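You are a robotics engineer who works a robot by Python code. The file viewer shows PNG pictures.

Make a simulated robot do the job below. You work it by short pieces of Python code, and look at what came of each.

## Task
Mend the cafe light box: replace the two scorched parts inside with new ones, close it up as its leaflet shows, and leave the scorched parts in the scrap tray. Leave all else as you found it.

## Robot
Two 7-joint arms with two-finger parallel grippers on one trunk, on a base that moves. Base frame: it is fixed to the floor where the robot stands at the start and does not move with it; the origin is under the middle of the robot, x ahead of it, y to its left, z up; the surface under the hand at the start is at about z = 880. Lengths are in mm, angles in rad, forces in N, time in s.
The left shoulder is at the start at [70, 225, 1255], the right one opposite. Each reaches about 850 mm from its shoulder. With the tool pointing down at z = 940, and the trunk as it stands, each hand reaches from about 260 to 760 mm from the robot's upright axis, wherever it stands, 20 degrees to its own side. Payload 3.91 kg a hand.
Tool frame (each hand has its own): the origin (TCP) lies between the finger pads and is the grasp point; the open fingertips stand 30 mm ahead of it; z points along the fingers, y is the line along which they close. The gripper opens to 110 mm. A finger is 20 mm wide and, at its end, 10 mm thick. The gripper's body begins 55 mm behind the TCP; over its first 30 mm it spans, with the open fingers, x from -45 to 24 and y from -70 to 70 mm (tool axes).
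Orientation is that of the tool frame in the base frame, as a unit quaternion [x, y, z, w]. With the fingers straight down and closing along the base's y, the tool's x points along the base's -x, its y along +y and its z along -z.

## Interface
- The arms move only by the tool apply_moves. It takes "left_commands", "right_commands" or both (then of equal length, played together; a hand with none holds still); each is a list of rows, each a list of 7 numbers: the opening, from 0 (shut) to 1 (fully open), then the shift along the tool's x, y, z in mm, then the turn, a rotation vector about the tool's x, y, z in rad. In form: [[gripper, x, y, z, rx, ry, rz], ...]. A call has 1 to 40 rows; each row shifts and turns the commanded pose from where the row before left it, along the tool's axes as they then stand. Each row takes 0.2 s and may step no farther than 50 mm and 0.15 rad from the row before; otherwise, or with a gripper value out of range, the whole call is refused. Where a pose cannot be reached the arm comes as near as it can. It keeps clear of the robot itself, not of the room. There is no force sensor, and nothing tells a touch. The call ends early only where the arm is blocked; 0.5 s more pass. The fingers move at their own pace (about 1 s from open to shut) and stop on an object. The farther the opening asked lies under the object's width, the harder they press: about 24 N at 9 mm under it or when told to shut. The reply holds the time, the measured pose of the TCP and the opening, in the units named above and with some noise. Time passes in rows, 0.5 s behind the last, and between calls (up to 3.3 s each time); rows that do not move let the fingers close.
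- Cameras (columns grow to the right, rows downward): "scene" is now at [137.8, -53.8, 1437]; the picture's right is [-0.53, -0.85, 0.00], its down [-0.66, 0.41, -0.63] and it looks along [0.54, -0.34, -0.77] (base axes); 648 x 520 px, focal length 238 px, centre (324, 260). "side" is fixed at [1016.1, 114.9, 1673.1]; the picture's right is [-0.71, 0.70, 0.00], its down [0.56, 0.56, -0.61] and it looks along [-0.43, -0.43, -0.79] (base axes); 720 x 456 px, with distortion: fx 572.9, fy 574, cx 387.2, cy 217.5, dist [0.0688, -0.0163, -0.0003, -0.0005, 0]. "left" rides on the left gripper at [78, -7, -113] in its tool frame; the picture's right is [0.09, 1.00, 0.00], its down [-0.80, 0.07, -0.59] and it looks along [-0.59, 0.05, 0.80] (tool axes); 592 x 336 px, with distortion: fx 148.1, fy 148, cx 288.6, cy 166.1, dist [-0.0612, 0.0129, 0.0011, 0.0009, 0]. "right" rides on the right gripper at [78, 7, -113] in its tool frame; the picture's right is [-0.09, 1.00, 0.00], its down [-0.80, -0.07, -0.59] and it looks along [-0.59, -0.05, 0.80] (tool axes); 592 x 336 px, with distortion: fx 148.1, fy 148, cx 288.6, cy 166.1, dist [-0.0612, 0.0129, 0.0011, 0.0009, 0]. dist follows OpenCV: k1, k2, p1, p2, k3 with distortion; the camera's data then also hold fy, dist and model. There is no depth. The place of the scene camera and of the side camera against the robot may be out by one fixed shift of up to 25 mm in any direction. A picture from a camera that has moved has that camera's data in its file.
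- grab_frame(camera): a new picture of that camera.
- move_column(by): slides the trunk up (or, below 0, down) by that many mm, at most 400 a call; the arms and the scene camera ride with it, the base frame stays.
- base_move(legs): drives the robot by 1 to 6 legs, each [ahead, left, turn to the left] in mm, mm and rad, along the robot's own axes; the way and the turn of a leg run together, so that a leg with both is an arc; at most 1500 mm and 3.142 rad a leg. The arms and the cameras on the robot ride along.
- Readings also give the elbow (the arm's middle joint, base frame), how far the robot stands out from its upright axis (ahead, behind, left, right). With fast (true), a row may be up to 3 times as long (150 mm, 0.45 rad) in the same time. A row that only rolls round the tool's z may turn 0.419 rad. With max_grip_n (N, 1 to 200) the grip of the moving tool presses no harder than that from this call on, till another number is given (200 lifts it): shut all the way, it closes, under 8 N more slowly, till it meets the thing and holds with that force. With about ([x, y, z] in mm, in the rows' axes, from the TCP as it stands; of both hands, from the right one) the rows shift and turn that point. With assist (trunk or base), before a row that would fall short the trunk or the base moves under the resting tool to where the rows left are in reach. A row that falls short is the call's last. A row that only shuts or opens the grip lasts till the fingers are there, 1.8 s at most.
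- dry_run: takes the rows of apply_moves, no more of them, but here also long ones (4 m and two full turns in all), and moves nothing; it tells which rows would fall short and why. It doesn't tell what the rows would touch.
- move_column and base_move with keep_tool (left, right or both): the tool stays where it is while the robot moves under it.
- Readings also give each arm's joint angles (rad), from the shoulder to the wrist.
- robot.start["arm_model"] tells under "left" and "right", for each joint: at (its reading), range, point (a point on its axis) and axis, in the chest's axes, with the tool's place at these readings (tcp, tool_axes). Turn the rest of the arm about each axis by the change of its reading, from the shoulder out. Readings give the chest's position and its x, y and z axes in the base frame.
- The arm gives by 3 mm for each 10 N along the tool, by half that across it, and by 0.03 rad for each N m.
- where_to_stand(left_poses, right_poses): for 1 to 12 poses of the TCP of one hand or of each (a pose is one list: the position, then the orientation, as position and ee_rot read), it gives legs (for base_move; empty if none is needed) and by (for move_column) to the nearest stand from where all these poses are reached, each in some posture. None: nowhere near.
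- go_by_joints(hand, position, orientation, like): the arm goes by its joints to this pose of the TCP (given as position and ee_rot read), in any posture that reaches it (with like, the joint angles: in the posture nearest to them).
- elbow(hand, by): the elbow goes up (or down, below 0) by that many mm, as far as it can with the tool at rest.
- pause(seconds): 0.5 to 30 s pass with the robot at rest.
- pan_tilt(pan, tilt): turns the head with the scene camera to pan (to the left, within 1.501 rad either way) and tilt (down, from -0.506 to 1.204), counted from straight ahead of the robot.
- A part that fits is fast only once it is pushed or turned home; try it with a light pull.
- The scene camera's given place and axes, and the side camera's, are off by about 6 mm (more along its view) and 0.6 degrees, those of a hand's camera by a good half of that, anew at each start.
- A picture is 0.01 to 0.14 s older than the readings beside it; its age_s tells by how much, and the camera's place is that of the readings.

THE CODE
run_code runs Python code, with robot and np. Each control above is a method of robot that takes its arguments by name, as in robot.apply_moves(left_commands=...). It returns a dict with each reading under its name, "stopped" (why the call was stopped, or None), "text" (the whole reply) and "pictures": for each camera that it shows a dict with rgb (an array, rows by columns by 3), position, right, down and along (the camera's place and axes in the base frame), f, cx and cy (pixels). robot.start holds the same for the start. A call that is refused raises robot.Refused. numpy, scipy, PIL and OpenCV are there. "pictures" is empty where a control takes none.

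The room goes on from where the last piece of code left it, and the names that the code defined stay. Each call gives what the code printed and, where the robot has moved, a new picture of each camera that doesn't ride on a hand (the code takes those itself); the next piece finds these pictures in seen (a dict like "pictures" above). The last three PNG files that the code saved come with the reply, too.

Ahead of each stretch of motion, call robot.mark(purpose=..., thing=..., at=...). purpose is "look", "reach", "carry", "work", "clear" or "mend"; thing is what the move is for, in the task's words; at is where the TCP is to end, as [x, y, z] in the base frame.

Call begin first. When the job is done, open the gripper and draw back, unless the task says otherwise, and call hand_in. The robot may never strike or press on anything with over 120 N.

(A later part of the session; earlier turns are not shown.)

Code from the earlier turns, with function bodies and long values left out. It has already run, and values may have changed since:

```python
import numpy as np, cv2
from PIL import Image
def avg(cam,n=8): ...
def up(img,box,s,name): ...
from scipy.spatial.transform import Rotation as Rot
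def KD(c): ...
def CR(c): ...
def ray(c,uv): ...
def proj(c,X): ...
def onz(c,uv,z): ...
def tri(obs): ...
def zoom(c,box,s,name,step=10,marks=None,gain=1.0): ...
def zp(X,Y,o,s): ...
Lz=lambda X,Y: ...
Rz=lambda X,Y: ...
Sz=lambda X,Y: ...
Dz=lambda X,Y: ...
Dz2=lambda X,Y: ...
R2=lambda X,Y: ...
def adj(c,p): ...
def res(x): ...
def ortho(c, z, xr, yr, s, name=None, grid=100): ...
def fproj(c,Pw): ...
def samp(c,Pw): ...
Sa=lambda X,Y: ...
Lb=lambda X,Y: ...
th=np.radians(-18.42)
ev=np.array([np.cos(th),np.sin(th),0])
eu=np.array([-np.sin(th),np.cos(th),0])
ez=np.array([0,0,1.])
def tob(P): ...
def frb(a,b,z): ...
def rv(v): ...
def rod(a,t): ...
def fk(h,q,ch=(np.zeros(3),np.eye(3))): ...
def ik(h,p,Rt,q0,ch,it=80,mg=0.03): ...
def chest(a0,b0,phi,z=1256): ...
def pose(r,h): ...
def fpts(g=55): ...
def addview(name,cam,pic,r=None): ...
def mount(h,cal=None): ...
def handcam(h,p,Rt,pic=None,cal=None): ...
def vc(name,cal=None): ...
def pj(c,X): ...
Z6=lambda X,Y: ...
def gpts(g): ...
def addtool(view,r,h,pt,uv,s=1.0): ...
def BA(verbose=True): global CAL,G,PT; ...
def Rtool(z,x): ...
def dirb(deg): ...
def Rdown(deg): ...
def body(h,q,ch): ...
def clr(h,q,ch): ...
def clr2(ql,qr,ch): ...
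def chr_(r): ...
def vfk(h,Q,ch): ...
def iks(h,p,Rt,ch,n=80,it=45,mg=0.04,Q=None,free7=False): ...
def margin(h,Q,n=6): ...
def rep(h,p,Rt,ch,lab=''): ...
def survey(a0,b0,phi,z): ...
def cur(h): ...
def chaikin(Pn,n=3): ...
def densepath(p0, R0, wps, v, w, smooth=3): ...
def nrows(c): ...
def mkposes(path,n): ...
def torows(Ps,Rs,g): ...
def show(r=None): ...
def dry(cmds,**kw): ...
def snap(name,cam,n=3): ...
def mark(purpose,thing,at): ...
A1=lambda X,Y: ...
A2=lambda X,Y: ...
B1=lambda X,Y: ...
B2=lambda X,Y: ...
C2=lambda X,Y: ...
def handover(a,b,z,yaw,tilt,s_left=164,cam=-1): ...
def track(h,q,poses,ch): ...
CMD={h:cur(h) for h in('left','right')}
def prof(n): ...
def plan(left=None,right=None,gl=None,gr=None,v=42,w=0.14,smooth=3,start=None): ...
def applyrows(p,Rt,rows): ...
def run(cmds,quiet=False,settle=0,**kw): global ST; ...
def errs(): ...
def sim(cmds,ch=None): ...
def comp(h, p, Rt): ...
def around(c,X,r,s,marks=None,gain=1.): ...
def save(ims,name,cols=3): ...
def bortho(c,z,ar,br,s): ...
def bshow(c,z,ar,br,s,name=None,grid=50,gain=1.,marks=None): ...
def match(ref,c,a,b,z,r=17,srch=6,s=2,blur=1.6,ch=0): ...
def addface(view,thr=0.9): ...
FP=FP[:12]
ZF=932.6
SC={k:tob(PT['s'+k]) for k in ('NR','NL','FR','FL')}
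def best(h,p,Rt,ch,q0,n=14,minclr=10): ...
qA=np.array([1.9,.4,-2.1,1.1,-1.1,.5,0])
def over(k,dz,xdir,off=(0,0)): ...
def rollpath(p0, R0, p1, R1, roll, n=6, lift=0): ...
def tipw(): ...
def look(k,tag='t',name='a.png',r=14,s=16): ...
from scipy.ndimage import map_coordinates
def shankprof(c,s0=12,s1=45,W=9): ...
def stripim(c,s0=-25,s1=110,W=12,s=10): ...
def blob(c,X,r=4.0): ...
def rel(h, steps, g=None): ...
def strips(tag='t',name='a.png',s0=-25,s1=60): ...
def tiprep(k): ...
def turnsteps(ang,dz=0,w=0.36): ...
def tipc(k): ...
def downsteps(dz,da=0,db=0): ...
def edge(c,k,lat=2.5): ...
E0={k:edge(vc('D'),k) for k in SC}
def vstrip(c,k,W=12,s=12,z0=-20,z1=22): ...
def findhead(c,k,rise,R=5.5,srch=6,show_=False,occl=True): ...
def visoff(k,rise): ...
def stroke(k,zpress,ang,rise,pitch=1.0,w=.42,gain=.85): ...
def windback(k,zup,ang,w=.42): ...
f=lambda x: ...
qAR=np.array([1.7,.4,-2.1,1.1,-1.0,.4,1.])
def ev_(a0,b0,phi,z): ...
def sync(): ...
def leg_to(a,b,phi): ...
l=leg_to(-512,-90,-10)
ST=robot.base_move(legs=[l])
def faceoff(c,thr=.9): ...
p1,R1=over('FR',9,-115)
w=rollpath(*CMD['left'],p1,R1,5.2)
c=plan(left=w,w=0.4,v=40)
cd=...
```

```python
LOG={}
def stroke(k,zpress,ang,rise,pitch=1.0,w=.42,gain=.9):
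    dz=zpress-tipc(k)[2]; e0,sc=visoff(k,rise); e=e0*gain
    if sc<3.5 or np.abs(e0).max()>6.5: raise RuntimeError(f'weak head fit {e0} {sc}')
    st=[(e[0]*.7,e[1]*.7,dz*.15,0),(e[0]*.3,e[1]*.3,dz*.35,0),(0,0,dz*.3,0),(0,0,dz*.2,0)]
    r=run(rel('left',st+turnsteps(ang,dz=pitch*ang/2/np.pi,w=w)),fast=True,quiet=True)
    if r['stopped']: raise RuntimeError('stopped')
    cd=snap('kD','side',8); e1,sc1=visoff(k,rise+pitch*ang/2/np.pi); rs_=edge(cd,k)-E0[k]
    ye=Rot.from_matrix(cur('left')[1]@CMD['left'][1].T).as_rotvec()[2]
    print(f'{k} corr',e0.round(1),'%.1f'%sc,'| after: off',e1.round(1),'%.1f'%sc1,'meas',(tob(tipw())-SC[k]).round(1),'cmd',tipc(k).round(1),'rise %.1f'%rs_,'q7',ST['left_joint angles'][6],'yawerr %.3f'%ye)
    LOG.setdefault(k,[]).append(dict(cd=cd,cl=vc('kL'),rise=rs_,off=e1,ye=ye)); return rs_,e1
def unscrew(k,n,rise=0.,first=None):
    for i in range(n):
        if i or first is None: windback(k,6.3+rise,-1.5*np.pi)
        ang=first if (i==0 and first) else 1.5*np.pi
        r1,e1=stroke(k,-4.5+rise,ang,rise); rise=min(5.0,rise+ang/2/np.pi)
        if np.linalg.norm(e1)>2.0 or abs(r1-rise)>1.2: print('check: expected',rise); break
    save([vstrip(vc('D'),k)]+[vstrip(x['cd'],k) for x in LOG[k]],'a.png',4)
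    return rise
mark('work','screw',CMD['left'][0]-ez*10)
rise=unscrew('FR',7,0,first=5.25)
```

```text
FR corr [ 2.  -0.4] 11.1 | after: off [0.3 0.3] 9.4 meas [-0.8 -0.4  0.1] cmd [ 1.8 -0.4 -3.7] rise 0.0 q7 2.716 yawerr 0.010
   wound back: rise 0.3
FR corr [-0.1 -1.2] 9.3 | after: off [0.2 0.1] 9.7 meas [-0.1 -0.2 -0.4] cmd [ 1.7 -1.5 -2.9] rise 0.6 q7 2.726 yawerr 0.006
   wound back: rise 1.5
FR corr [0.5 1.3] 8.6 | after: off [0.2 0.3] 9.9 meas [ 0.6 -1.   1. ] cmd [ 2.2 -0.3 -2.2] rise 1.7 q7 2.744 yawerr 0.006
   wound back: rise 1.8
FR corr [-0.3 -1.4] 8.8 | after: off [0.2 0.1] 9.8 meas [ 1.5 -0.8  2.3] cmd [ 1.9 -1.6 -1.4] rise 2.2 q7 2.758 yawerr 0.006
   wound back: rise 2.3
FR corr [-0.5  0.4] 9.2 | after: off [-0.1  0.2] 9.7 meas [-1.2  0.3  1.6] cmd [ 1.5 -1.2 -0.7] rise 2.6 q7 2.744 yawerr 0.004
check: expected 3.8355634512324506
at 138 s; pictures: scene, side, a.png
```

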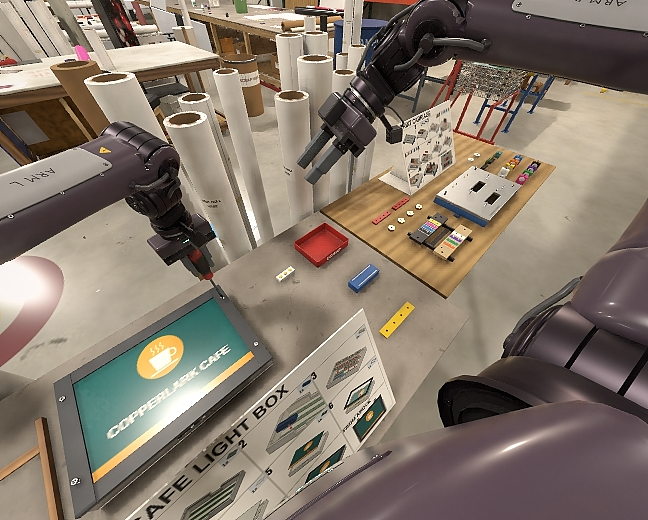

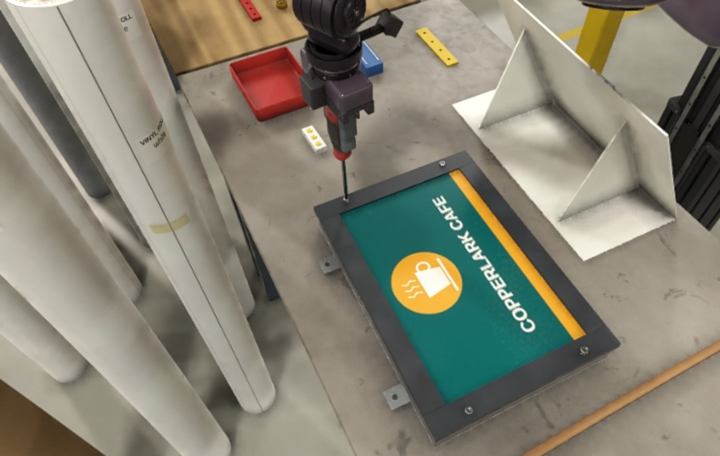

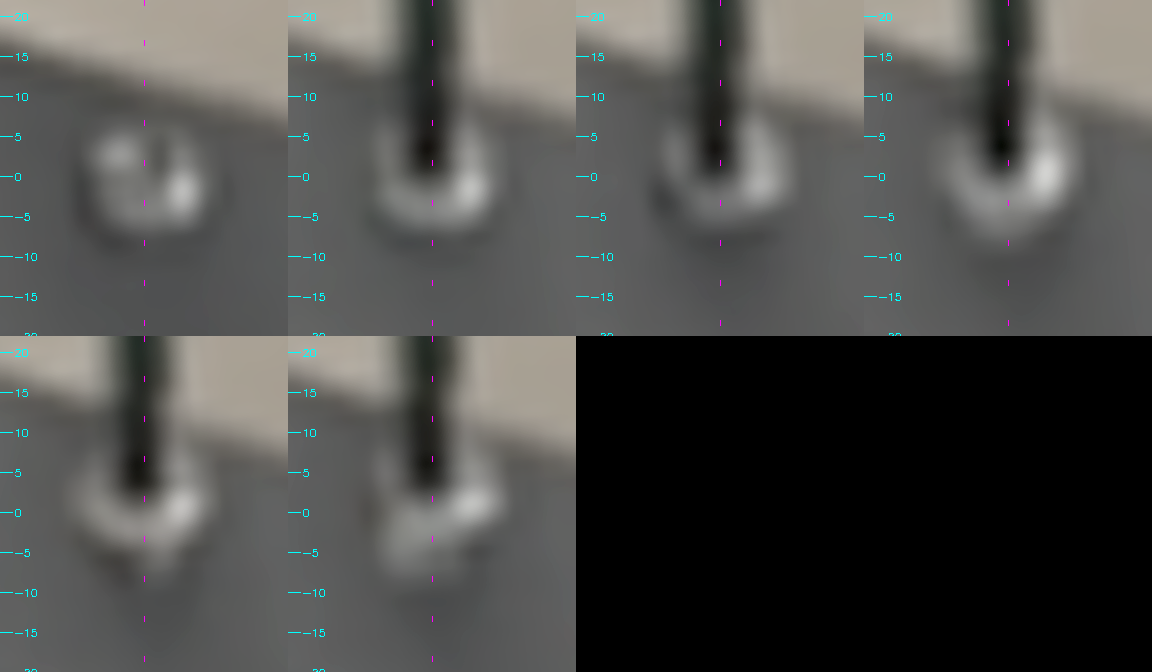

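```python
def hl(c,k,side=1):
    A=frb(*SC[k]); o=np.array(c['position']); n=np.cross(ez,A-o); n/=np.linalg.norm(n)
    zs=np.arange(-14,16,.1); ds=np.arange(1.5,5.5,.25)*side; X=(A+zs[:,None]*ez)[:,None,:]+ds[None,:,None]*n
    u,v=fproj(c,X.reshape(-1,3)); g=map_coordinates(c['rgb'].astype(float).mean(2),[v,u],order=3).reshape(len(zs),-1).mean(1)
    g[zs>8]=0; return round(float(zs[g.argmax()]),1)
def unscrew(k,n,rise=0.,first=None):
    for i in range(n):
        if i or first is None: windback(k,6.3+rise,-1.5*np.pi)
        ang=first if (i==0 and first) else 1.5*np.pi
        r1,e1=stroke(k,-4.5+rise,ang,rise); rise=min(5.0,rise+ang/2/np.pi)
        if np.linalg.norm(e1)>2.0: print('check: tip off centre'); break
    save([vstrip(vc('D'),k)]+[vstrip(x['cd'],k) for x in LOG[k]],'a.png',4)
    print('highlight',[hl(c,k) for c in [vc('D')]+[x['cd'] for x in LOG[k]]])
    return rise
rise=unscrew('FR',2,3.7)
```

```text
wound back: rise 3.0
FR corr [ 0.4 -0.4] 9.8 | after: off [-0.1  0.1] 9.7 meas [-0.  -0.8  2.4] cmd [ 1.8 -1.6 -0.1] rise 4.8 q7 2.763 yawerr 0.006
   wound back: rise 4.9
FR corr [0.8 0.4] 9.1 | after: off [-0.4  0.2] 8.3 meas [0.  0.1 4.8] cmd [ 2.6 -1.3  0.7] rise -1.4 q7 2.752 yawerr 0.002
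highlight [-2.0, -1.7, -1.1, 0.4, 0.6, 1.0, 2.4, 2.7]
at 155 s; pictures: scene, side, a.png
```

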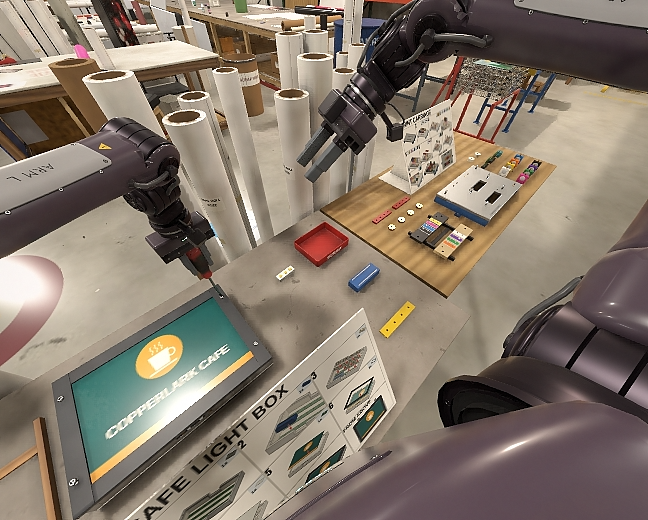

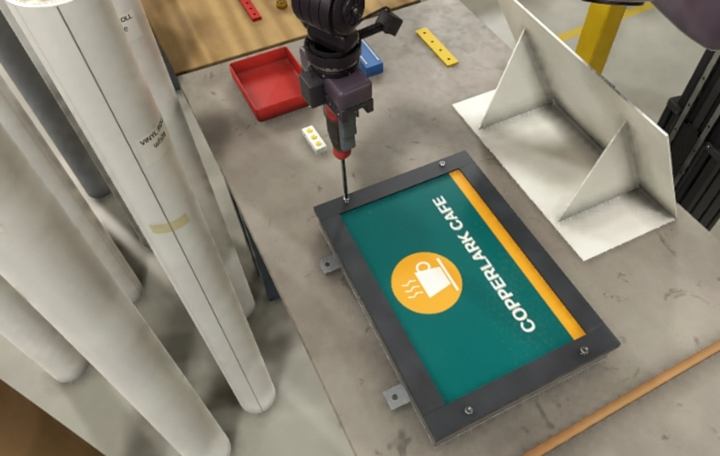

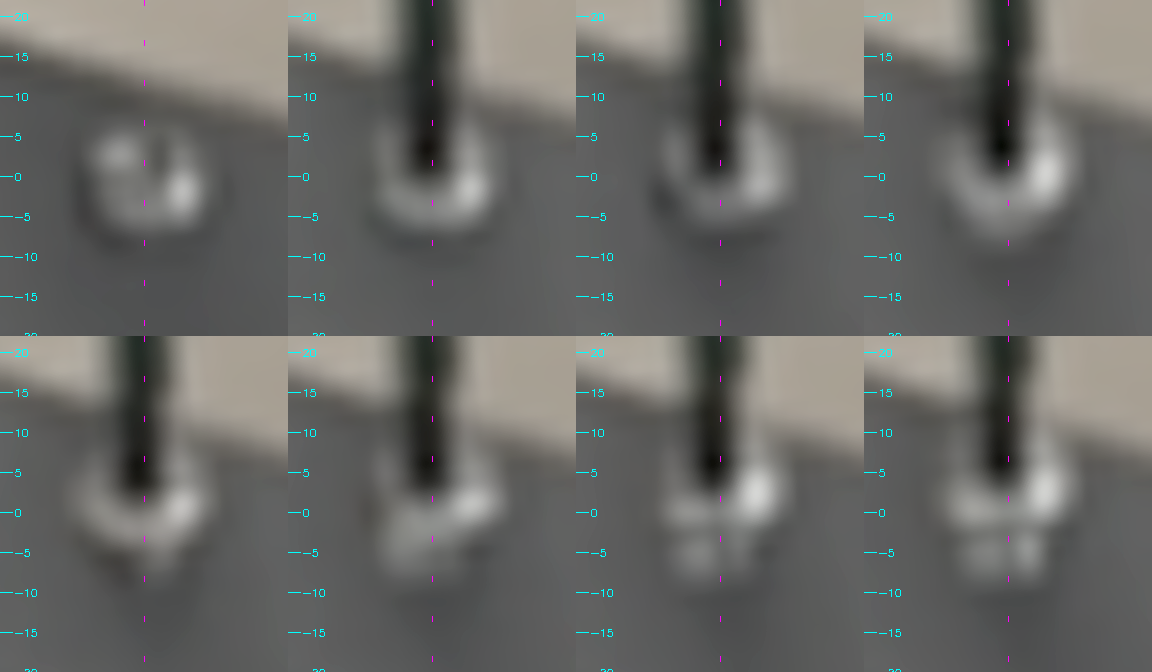

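```python
rise=unscrew('FR',1,5.0)
save([vstrip(x['cd'],'FR',z0=-14,z1=16) for x in LOG['FR'][-4:]],'b.png',4)
```

```text
wound back: rise 5.0
FR corr [ 0.4 -1.4] 9.9 | after: off [-0.7  0.1] 8.0 meas [0.7 1.  5.5] cmd [ 2.9 -2.6  1.2] rise 4.9 q7 2.766 yawerr 0.008
highlight [-2.0, -1.7, -1.1, 0.4, 0.6, 1.0, 2.4, 2.7, 1.5]
at 163 s; pictures: scene, side, a.png, b.png
```

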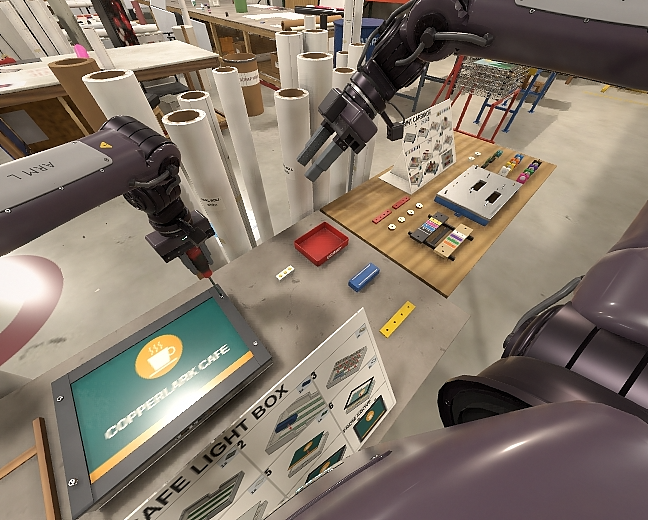

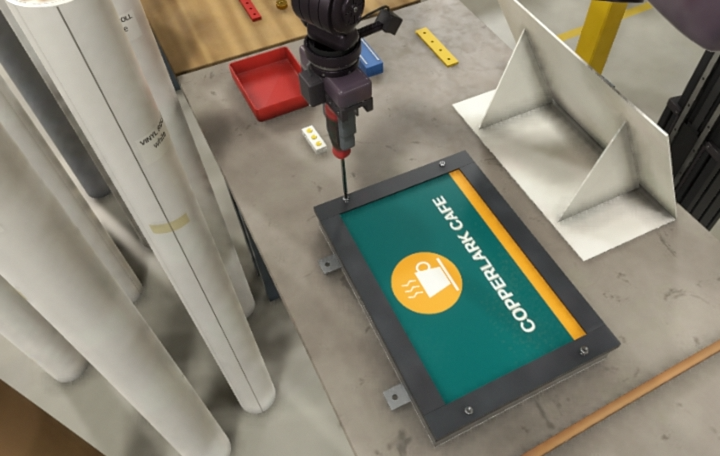

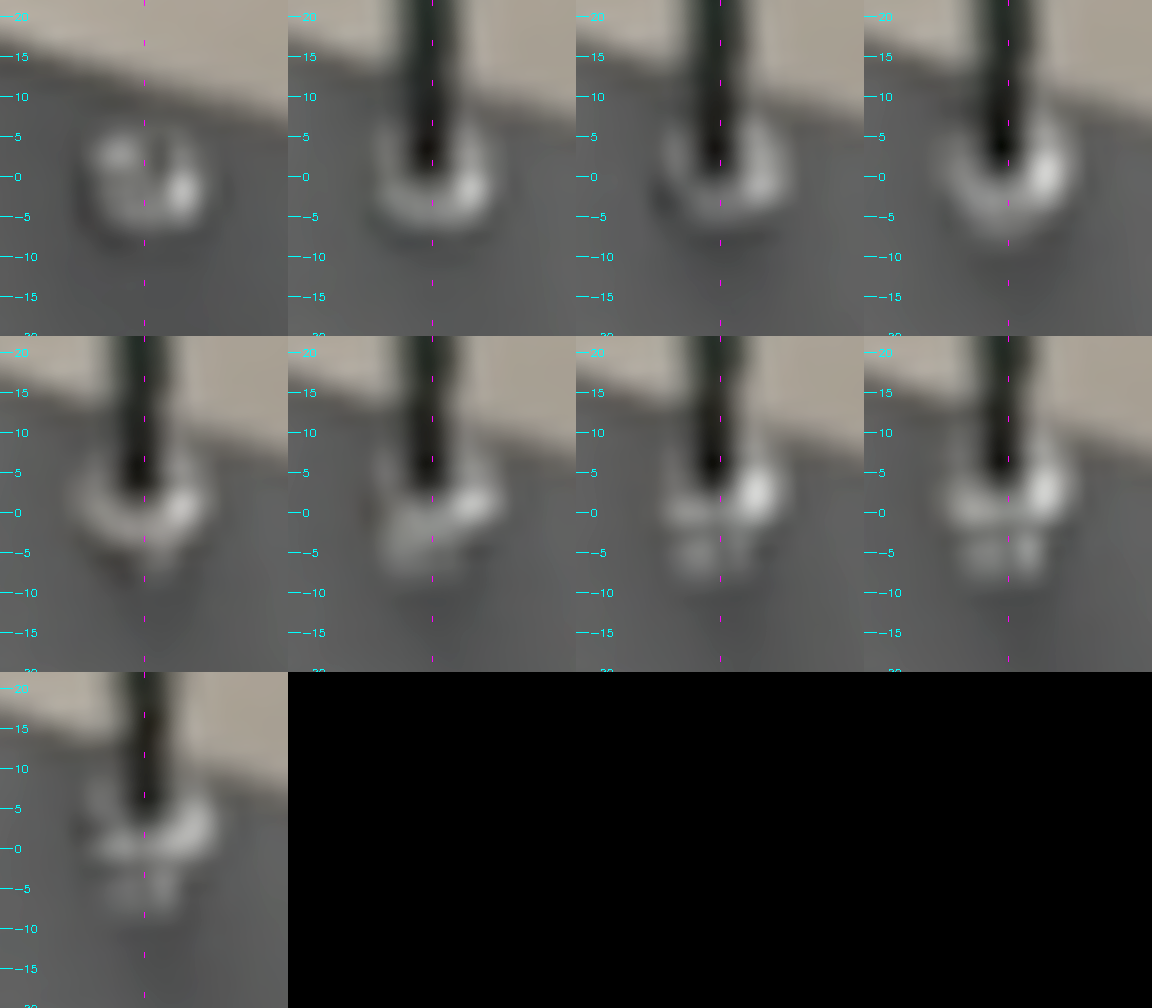

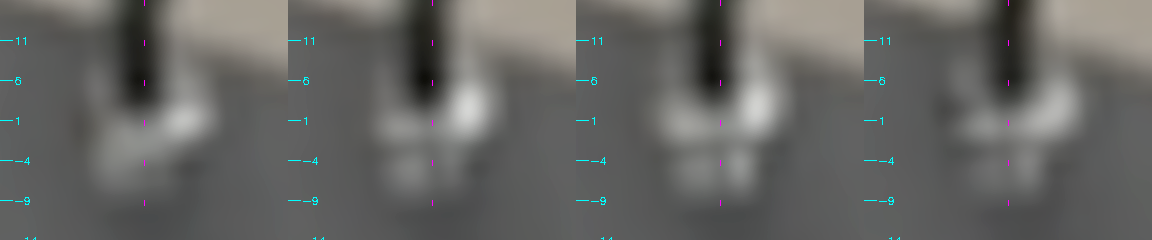

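```python
def toscrew(k,xdir,roll,dz=9,lift=14,hop=16):
    p0,R0=CMD['left']; p1,R1=over(k,dz,xdir); p1=p1+ (2.0*ev-1.0*eu)
    w=[(p0+ez*hop,R0)]+rollpath(p0+ez*hop,R0,p1,R1,roll,lift=lift); c=plan(left=w,w=0.4,v=40,smooth=2)
    c['left_commands']=c['left_commands']; sim(c)
    ok=dry(c,fast=True) and dry({'left_commands':c['left_commands']+[[0,0,0,12,0,0,0],[0,0,0,0,0,0,-roll/2],[0,0,0,0,0,0,-roll/2]]})
    return c,p1,ok
def liftfirst(c,dz=8):
    return c
def toscrew(k,xdir,roll,dz=9,lift=14,hop=14,turn=None):
    p0,R0=CMD['left']; p1,R1=over(k,dz,xdir); p1=p1+(2.0*ev-1.0*eu)
    up_=rel('left',[(0,0,hop*.4,0),(0,0,hop*.6,0)])['left_commands']; s0=applyrows(p0,R0,up_)[-1]
    c=plan(left=rollpath(*s0,p1,R1,roll,lift=lift),w=0.4,v=40,start={'left':s0}); c['left_commands']=up_+c['left_commands']; sim(c)
    turn=-roll if turn is None else turn
    ok=dry(c,fast=True) and dry({'left_commands':c['left_commands']+[[0,0,0,12,0,0,0],[0,0,0,0,0,0,turn/2],[0,0,0,0,0,0,turn/2]]})
    return c,p1,ok
c,p1,ok=toscrew('NR',-130,5.3,turn=-5.2)
if ok:
    mark('carry','screwdriver',p1); r=run(c,fast=True,settle=1); print([l for l in r['text'].split('\n') if 'allow' in l])
    print(visoff('NR',0)); cl,cd,cs=strips('r2'); Image.fromarray(findhead(cl,'NR',0,show_=True)[2]).save('b.png')
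```

```text
sim clearance {'left': 111, 'right': 246, 'both': 183, 'err': 0} [ 2.48 -0.29 -2.57  1.81 -0.18  0.62 -1.57] [-0.47  2.03  0.6   1.73 -0.8   0.95  1.16]
19 rows: every row is in reach
22 rows: every row is in reach
left box [ -92.8 -190.  1116.7] z [-0.003 -0.002 -1.   ] xdir -129.5 gap 29.0 q [ 2.28 -0.06 -2.3   1.81 -0.67  0.52 -1.81] clr 107
right box [ -51.6 -435.3 1322.2] z [ 0.281  0.65  -0.706] xdir -113.6 gap 46.5 q [-0.45  2.02  0.6   1.75 -0.8   0.93  1.17] clr 250
base [-503.4  -87.7] phi -10.0 chest z 1372.5 t 167.9 stopped None
meas-cmd {'left': ([-1.5, 0.9, 3.4], [-2.0, 3.0, 8.0]), 'right': ([0.6, 2.0, 1.4], [-2.0, 1.0, 2.0])}
["left joints allow a turn about the tool's z of: [1.396, -5.061]"]
(array([ 1.423, -0.637]), np.float64(10.432273207080081))
strip right = [ 0.82 -0.57 -0.  ]
strip right = [-0.83  0.56  0.  ]
strip right = [-0.07 -1.    0.  ]
at 168 s; pictures: scene, side, a.png, b.png
```

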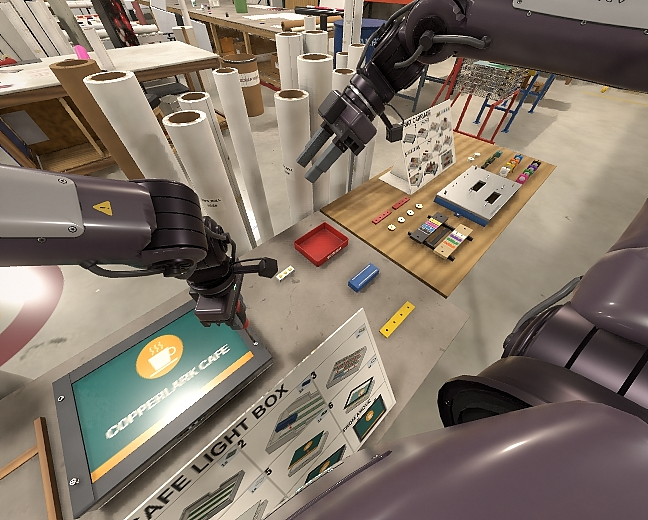

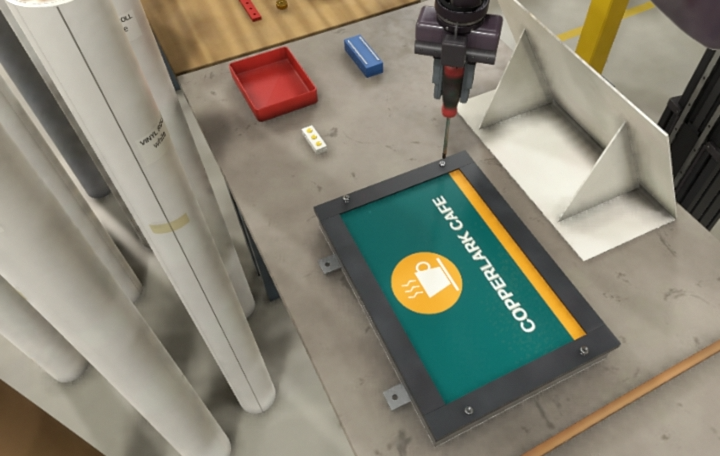

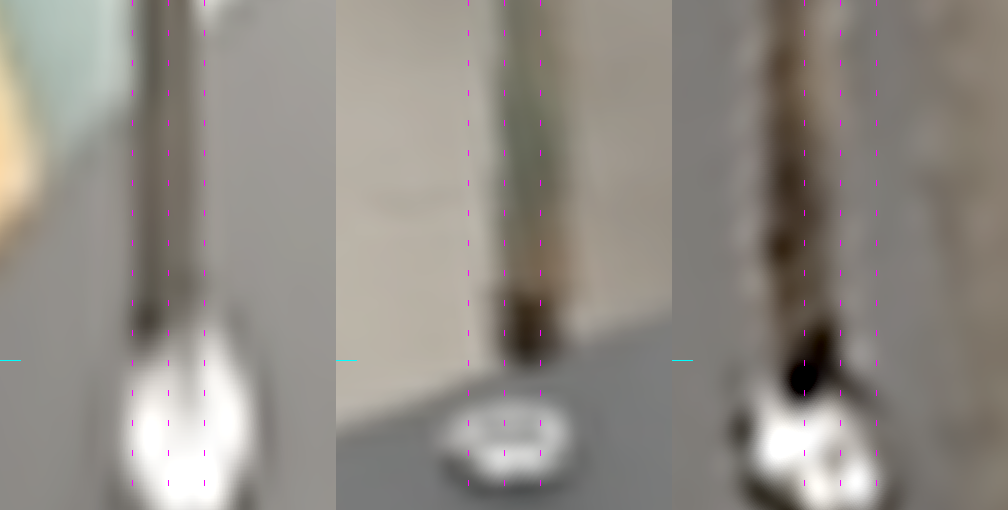

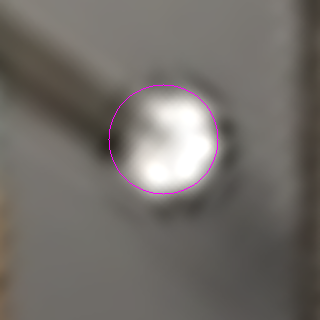

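```python
def stroke(k,zpress,ang,rise,pitch=1.0,w=.42,gain=.9):
    dz=zpress-(tob(tipw())-SC[k])[2]; e0,sc=visoff(k,rise); e=e0*gain
    if sc<3.5 or np.abs(e0).max()>6.5: raise RuntimeError(f'weak head fit {e0} {sc}')
    st=[(e[0]*.7,e[1]*.7,dz*.15,0),(e[0]*.3,e[1]*.3,dz*.35,0),(0,0,dz*.3,0),(0,0,dz*.2,0)]
    r=run(rel('left',st+turnsteps(ang,dz=pitch*ang/2/np.pi,w=w)),fast=True,quiet=True)
    if r['stopped']: raise RuntimeError('stopped')
    cd=snap('kD','side',8); e1,sc1=visoff(k,rise+pitch*ang/2/np.pi); rs_=edge(cd,k)-E0[k]
    ye=Rot.from_matrix(cur('left')[1]@CMD['left'][1].T).as_rotvec()[2]
    print(f'{k} corr',e0.round(1),'%.1f'%sc,'| after: off',e1.round(1),'%.1f'%sc1,'meas',(tob(tipw())-SC[k]).round(1),'cmd',tipc(k).round(1),'rise %.1f'%rs_,'q7',ST['left_joint angles'][6],'yawerr %.3f'%ye)
    LOG.setdefault(k,[]).append(dict(cd=cd,cl=vc('kL'),rise=rs_,off=e1,ye=ye)); return rs_,e1
def windback(k,zup,ang,w=.42):
    dz=max(9.5,zup-(tob(tipw())-SC[k])[2]+2.5)
    r=run(rel('left',[(0,0,dz*.45,0),(0,0,dz*.55,0)]+turnsteps(ang,w=w)),fast=True,quiet=True)
    if r['stopped']: raise RuntimeError('stopped')
    cd=snap('kD','side',8); print('   wound back: z %.1f'%(tob(tipw())-SC[k])[2],'rise',round(edge(cd,k)-E0[k],1)); return cd
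def unscrew(k,n,rise=0.,first=None):
    for i in range(n):
        if i or first is None: windback(k,6.0+rise,-1.5*np.pi)
        ang=first if (i==0 and first) else 1.5*np.pi
        r1,e1=stroke(k,-3.8+rise,ang,rise); rise=min(5.0,rise+ang/2/np.pi)
        if np.linalg.norm(e1)>2.0: print('check: tip off centre'); break
    save([vstrip(vc('D'),k)]+[vstrip(x['cd'],k) for x in LOG[k]],'a.png',4)
    return rise
mark('work','screw',CMD['left'][0]-ez*13)
rise=unscrew('NR',7,0,first=4.72)
```

```text
NR corr [ 1.4 -0.6] 10.4 | after: off [-0.5  0.5] 6.1 meas [-0.7  0.3 -2.3] cmd [ 3.3 -1.6 -6.4] rise -0.6 q7 2.627 yawerr 0.009
   wound back: z 9.3 rise 0.9
NR corr [-0.2 -0.6] 9.5 | after: off [-0.6  0.4] 6.1 meas [-1.5 -1.6 -1. ] cmd [ 3.1 -2.1 -6.4] rise 1.2 q7 2.609 yawerr 0.006
   wound back: z 8.1 rise 1.5
NR corr [-0.5 -0.7] 10.2 | after: off [-0.1  0.3] 6.1 meas [-0.3 -0.7  0.6] cmd [ 2.7 -2.7 -5.1] rise 1.1 q7 2.623 yawerr 0.003
   wound back: z 8.8 rise 1.8
NR corr [0.4 1.1] 10.1 | after: off [-0.2  0.2] 6.5 meas [-0.4  0.2  1.4] cmd [ 3.  -1.7 -4.5] rise 1.9 q7 2.609 yawerr 0.004
   wound back: z 10.5 rise 3.2
NR corr [-0.1 -0.5] 9.3 | after: off [-0.2  0.2] 7.0 meas [-0.9  0.2  2.2] cmd [ 3.  -2.2 -4.9] rise 3.8 q7 2.623 yawerr 0.004
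   wound back: z 9.3 rise 4.0
NR corr [-0.3  0.1] 9.1 | after: off [-0.3  0.2] 6.4 meas [-0.5 -0.8  3.6] cmd [ 2.7 -2.1 -3.4] rise 3.8 q7 2.62 yawerr 0.004
   wound back: z 12.1 rise 4.0
NR corr [-0.4 -1. ] 9.2 | after: off [-0.6  0.5] 7.0 meas [-0.1 -0.7  2.7] cmd [ 2.4 -3.  -4.6] rise 4.9 q7 2.634 yawerr 0.004
at 221 s; pictures: scene, side, a.png
```

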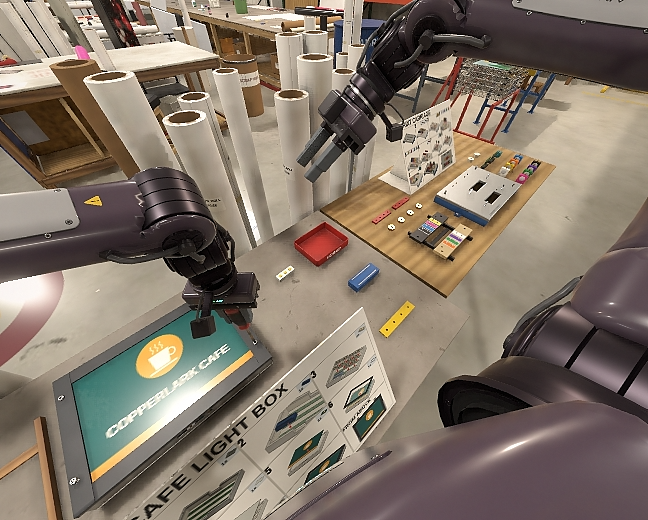

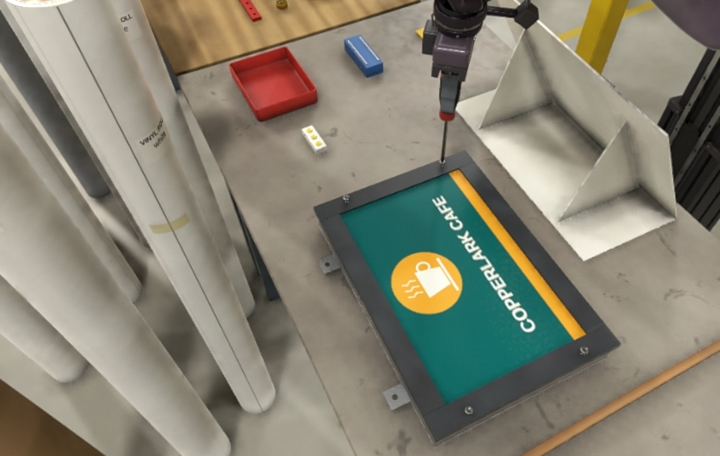

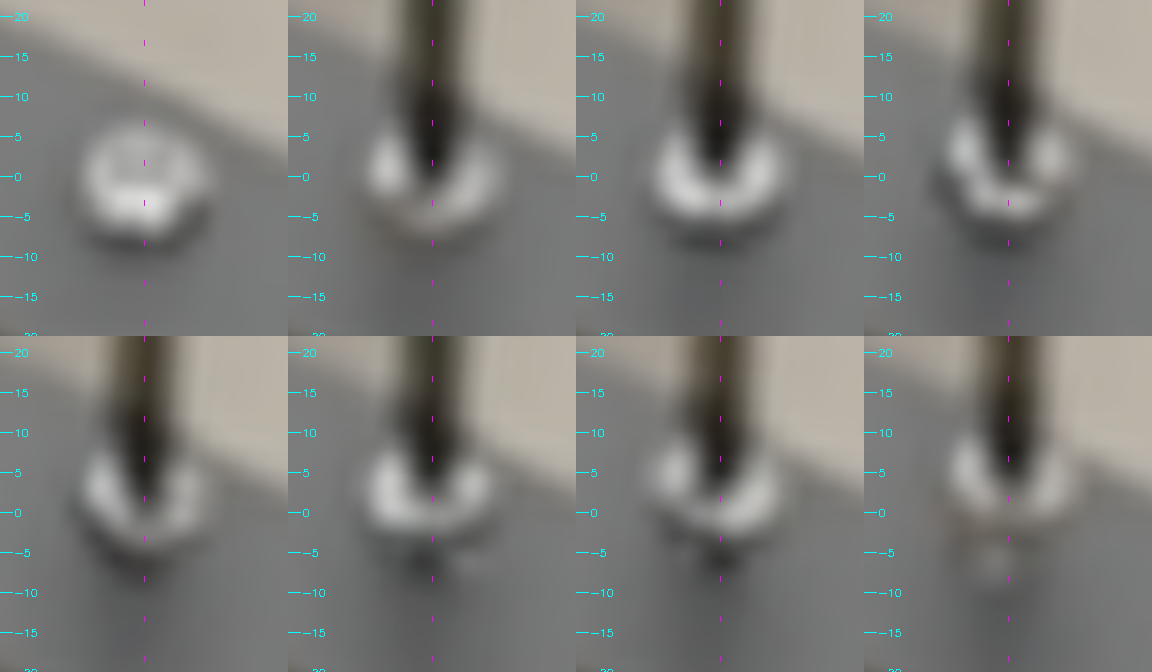

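```python
windback('NR',11,-np.pi); stroke('NR',1.2,np.pi,5.0)
c,p1,ok=toscrew('FL',-75,3.7,turn=-5.2)
if ok:
    mark('carry','screwdriver',p1); r=run(c,fast=True,settle=1); print([l for l in r['text'].split('\n') if 'allow' in l])
    print(visoff('FL',0)); cl,cd,cs=strips('r3'); save([vstrip(cd,k) for k in SC],'b.png',4)
```

```text
wound back: z 10.7 rise 4.9
NR corr [-0.1  0.1] 8.2 | after: off [-1.4  1. ] 4.9 meas [-0.3 -0.2  3. ] cmd [ 2.3 -3.  -2.7] rise 4.2 q7 2.628 yawerr 0.002
sim clearance {'left': 106, 'right': 249, 'both': 197, 'err': 0} [ 2.17  0.77 -2.57  1.45 -1.06  0.48 -2.1 ] [-0.48  2.03  0.6   1.73 -0.79  0.94  1.16]
16 rows: every row is in reach
19 rows: every row is in reach
left box [  83.9  191.9 1116. ] z [ 0.004 -0.    -1.   ] xdir -74.8 gap 29.0 q [ 2.08  0.88 -2.34  1.46 -1.24  0.35 -2.18] clr 208
right box [ -51.  -434.4 1323.2] z [ 0.282  0.65  -0.706] xdir -113.8 gap 46.5 q [-0.45  2.02  0.6   1.75 -0.8   0.93  1.16] clr 248
base [-503.4  -87.7] phi -10.0 chest z 1371.4 t 231.6 stopped None
meas-cmd {'left': ([-4.3, 1.6, 3.0], [-0.0, -4.0, 3.0]), 'right': ([1.2, 2.9, 2.4], [-1.0, 1.0, 0.0])}
["left joints allow a turn about the tool's z of: [0.873, -5.236]"]
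(array([ 2.629, -0.691]), np.float64(9.065098124094279))
strip right = [0.94 0.34 0.  ]
strip right = [-0.65  0.76 -0.  ]
strip right = [ 0.62 -0.78  0.  ]
at 232 s; pictures: scene, side, a.png, b.png
```

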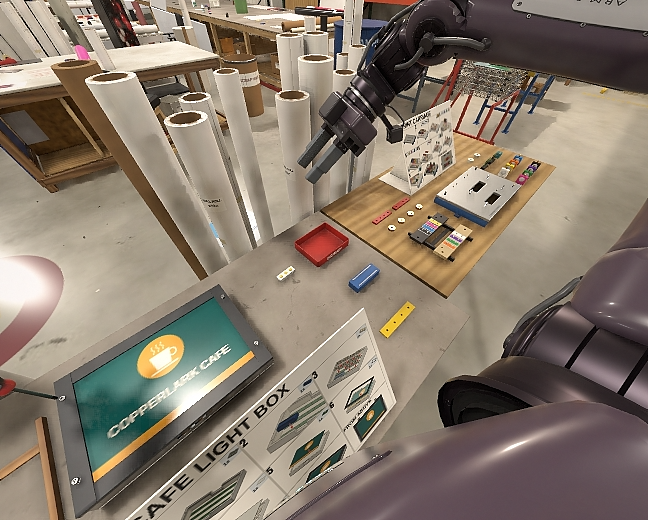

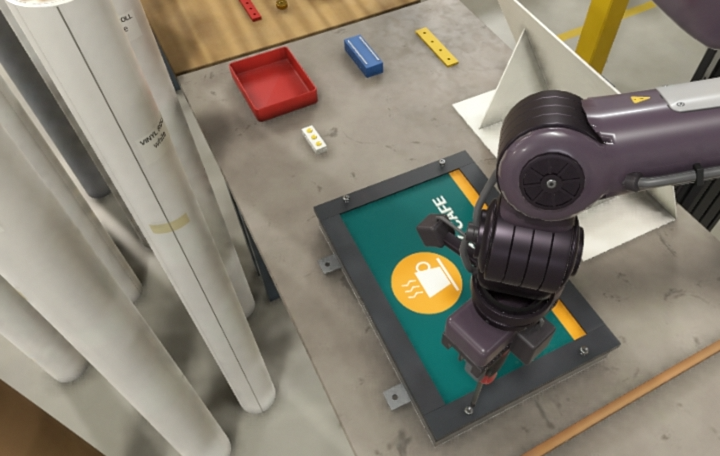

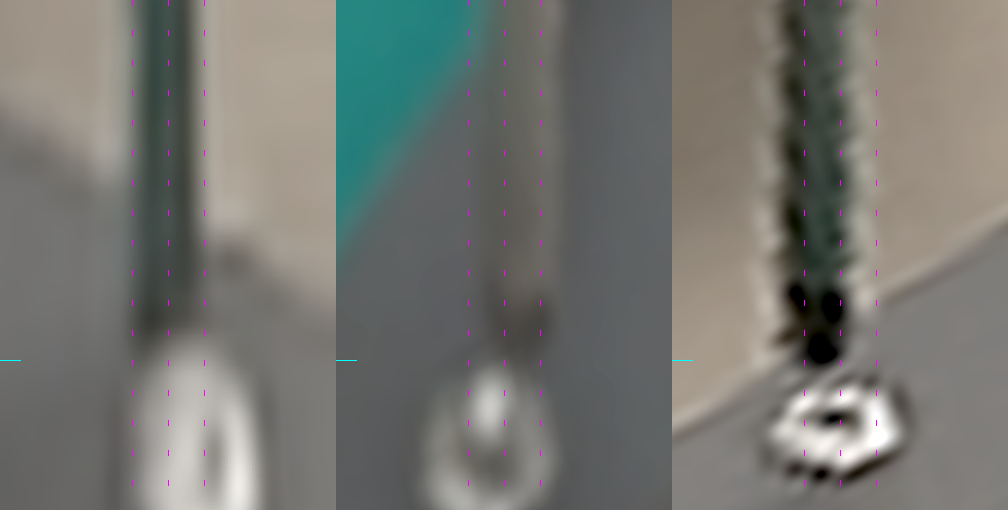

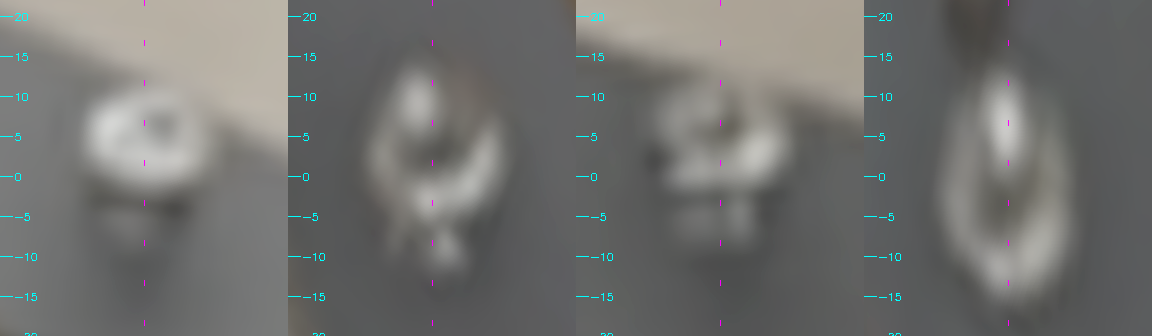

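```python
mark('work','screw',CMD['left'][0]-ez*13)
rise=unscrew('FL',7,0,first=4.95)
```

```text
FL corr [ 2.6 -0.7] 9.0 | after: off [0.2 0.6] 5.9 meas [ 1.1 -0.9  0.1] cmd [ 4.4 -1.6 -6. ] rise 0.1 q7 2.672 yawerr 0.000
   wound back: z 6.0 rise 0.2
FL corr [ 0.4 -1.1] 8.7 | after: off [ 3.5 -4.4] 4.9 meas [1.  0.3 0.5] cmd [ 4.8 -2.6 -4.8] rise 0.5 q7 2.679 yawerr 0.006
check: tip off centre
at 244 s; pictures: scene, side, a.png
```

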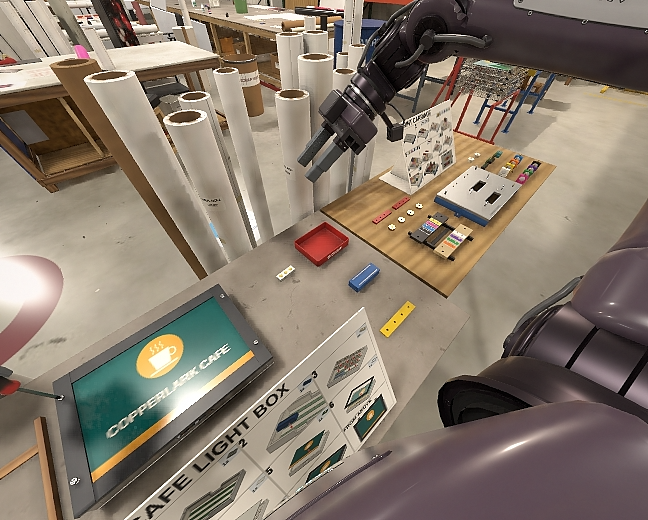

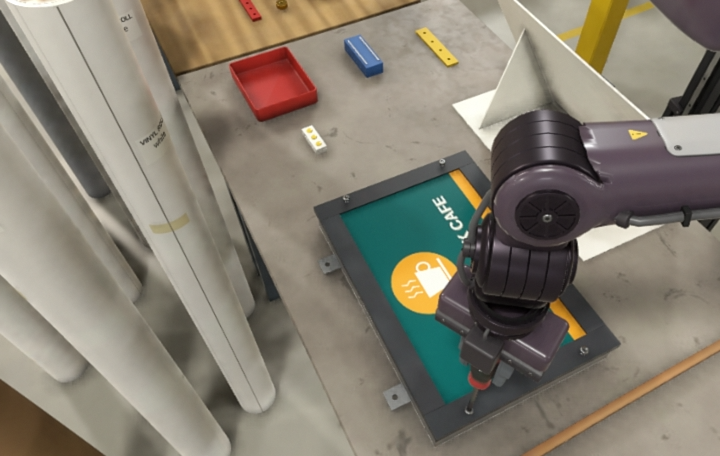

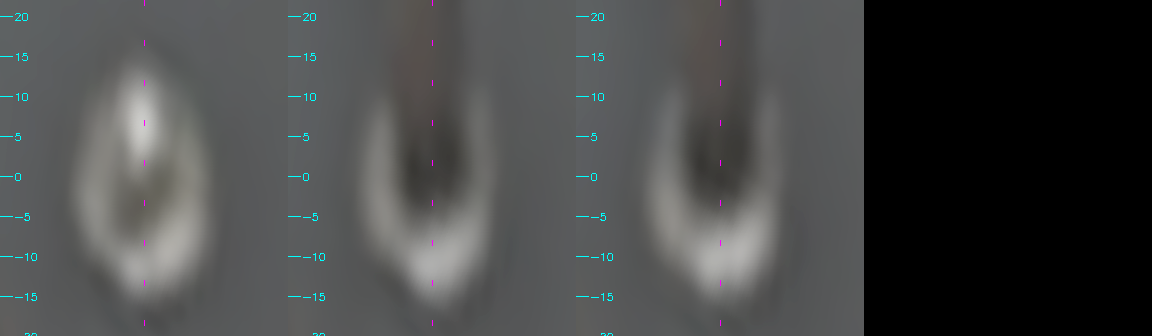

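```python
k='FL'; rise=1.55; SS=[vc('r3S')]
for i in range(5):
    windback(k,6.5+rise,-1.5*np.pi); r1,e1=stroke(k,-3.8+rise,1.5*np.pi,rise); rise=min(5,rise+.75); SS.append(snap('kS','scene',3))
save([vstrip(vc('D'),k)]+[vstrip(x['cd'],k) for x in LOG[k]],'a.png',4)
save([vstrip(c,k) for c in SS],'b.png',3)
save([findhead(x['cl'],k,min(5,.8+.75*i),show_=True,srch=2.4)[2] for i,x in enumerate(LOG[k])],'c.png',4)
```

```text
wound back: z 9.5 rise 0.5
FL corr [ 0.1 -0.6] 8.1 | after: off [ 4.1 -4.9] 4.3 meas [0.7 0.1 0.4] cmd [ 4.9 -3.1 -5.7] rise 1.5 q7 2.681 yawerr 0.008
   wound back: z 8.9 rise 1.5
FL corr [ 0.5 -0.7] 8.6 | after: off [0.4 0.7] 6.1 meas [1.4 0.  1.8] cmd [ 5.4 -3.7 -4.4] rise 2.3 q7 2.681 yawerr 0.004
   wound back: z 10.6 rise 2.3
FL corr [0.9 1.8] 6.7 | after: off [0.4 0.5] 5.4 meas [ 1.  -0.2  3. ] cmd [ 6.2 -2.1 -4.8] rise 2.9 q7 2.676 yawerr 0.008
   wound back: z 9.1 rise 2.8
FL corr [ 0.1 -0.7] 8.5 | after: off [ 4.  -4.9] 4.9 meas [ 1.  -0.2  2.5] cmd [ 6.2 -2.7 -3.3] rise 3.3 q7 2.676 yawerr 0.008
   wound back: z 12.7 rise 3.3
FL corr [ 0.2 -0.4] 8.7 | after: off [ 3.8 -4.8] 4.0 meas [ 1.4 -0.6  4.6] cmd [ 6.4 -3.1 -3.4] rise 3.4 q7 2.686 yawerr 0.004
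at 283 s; pictures: scene, side, a.png, b.png, c.png
```

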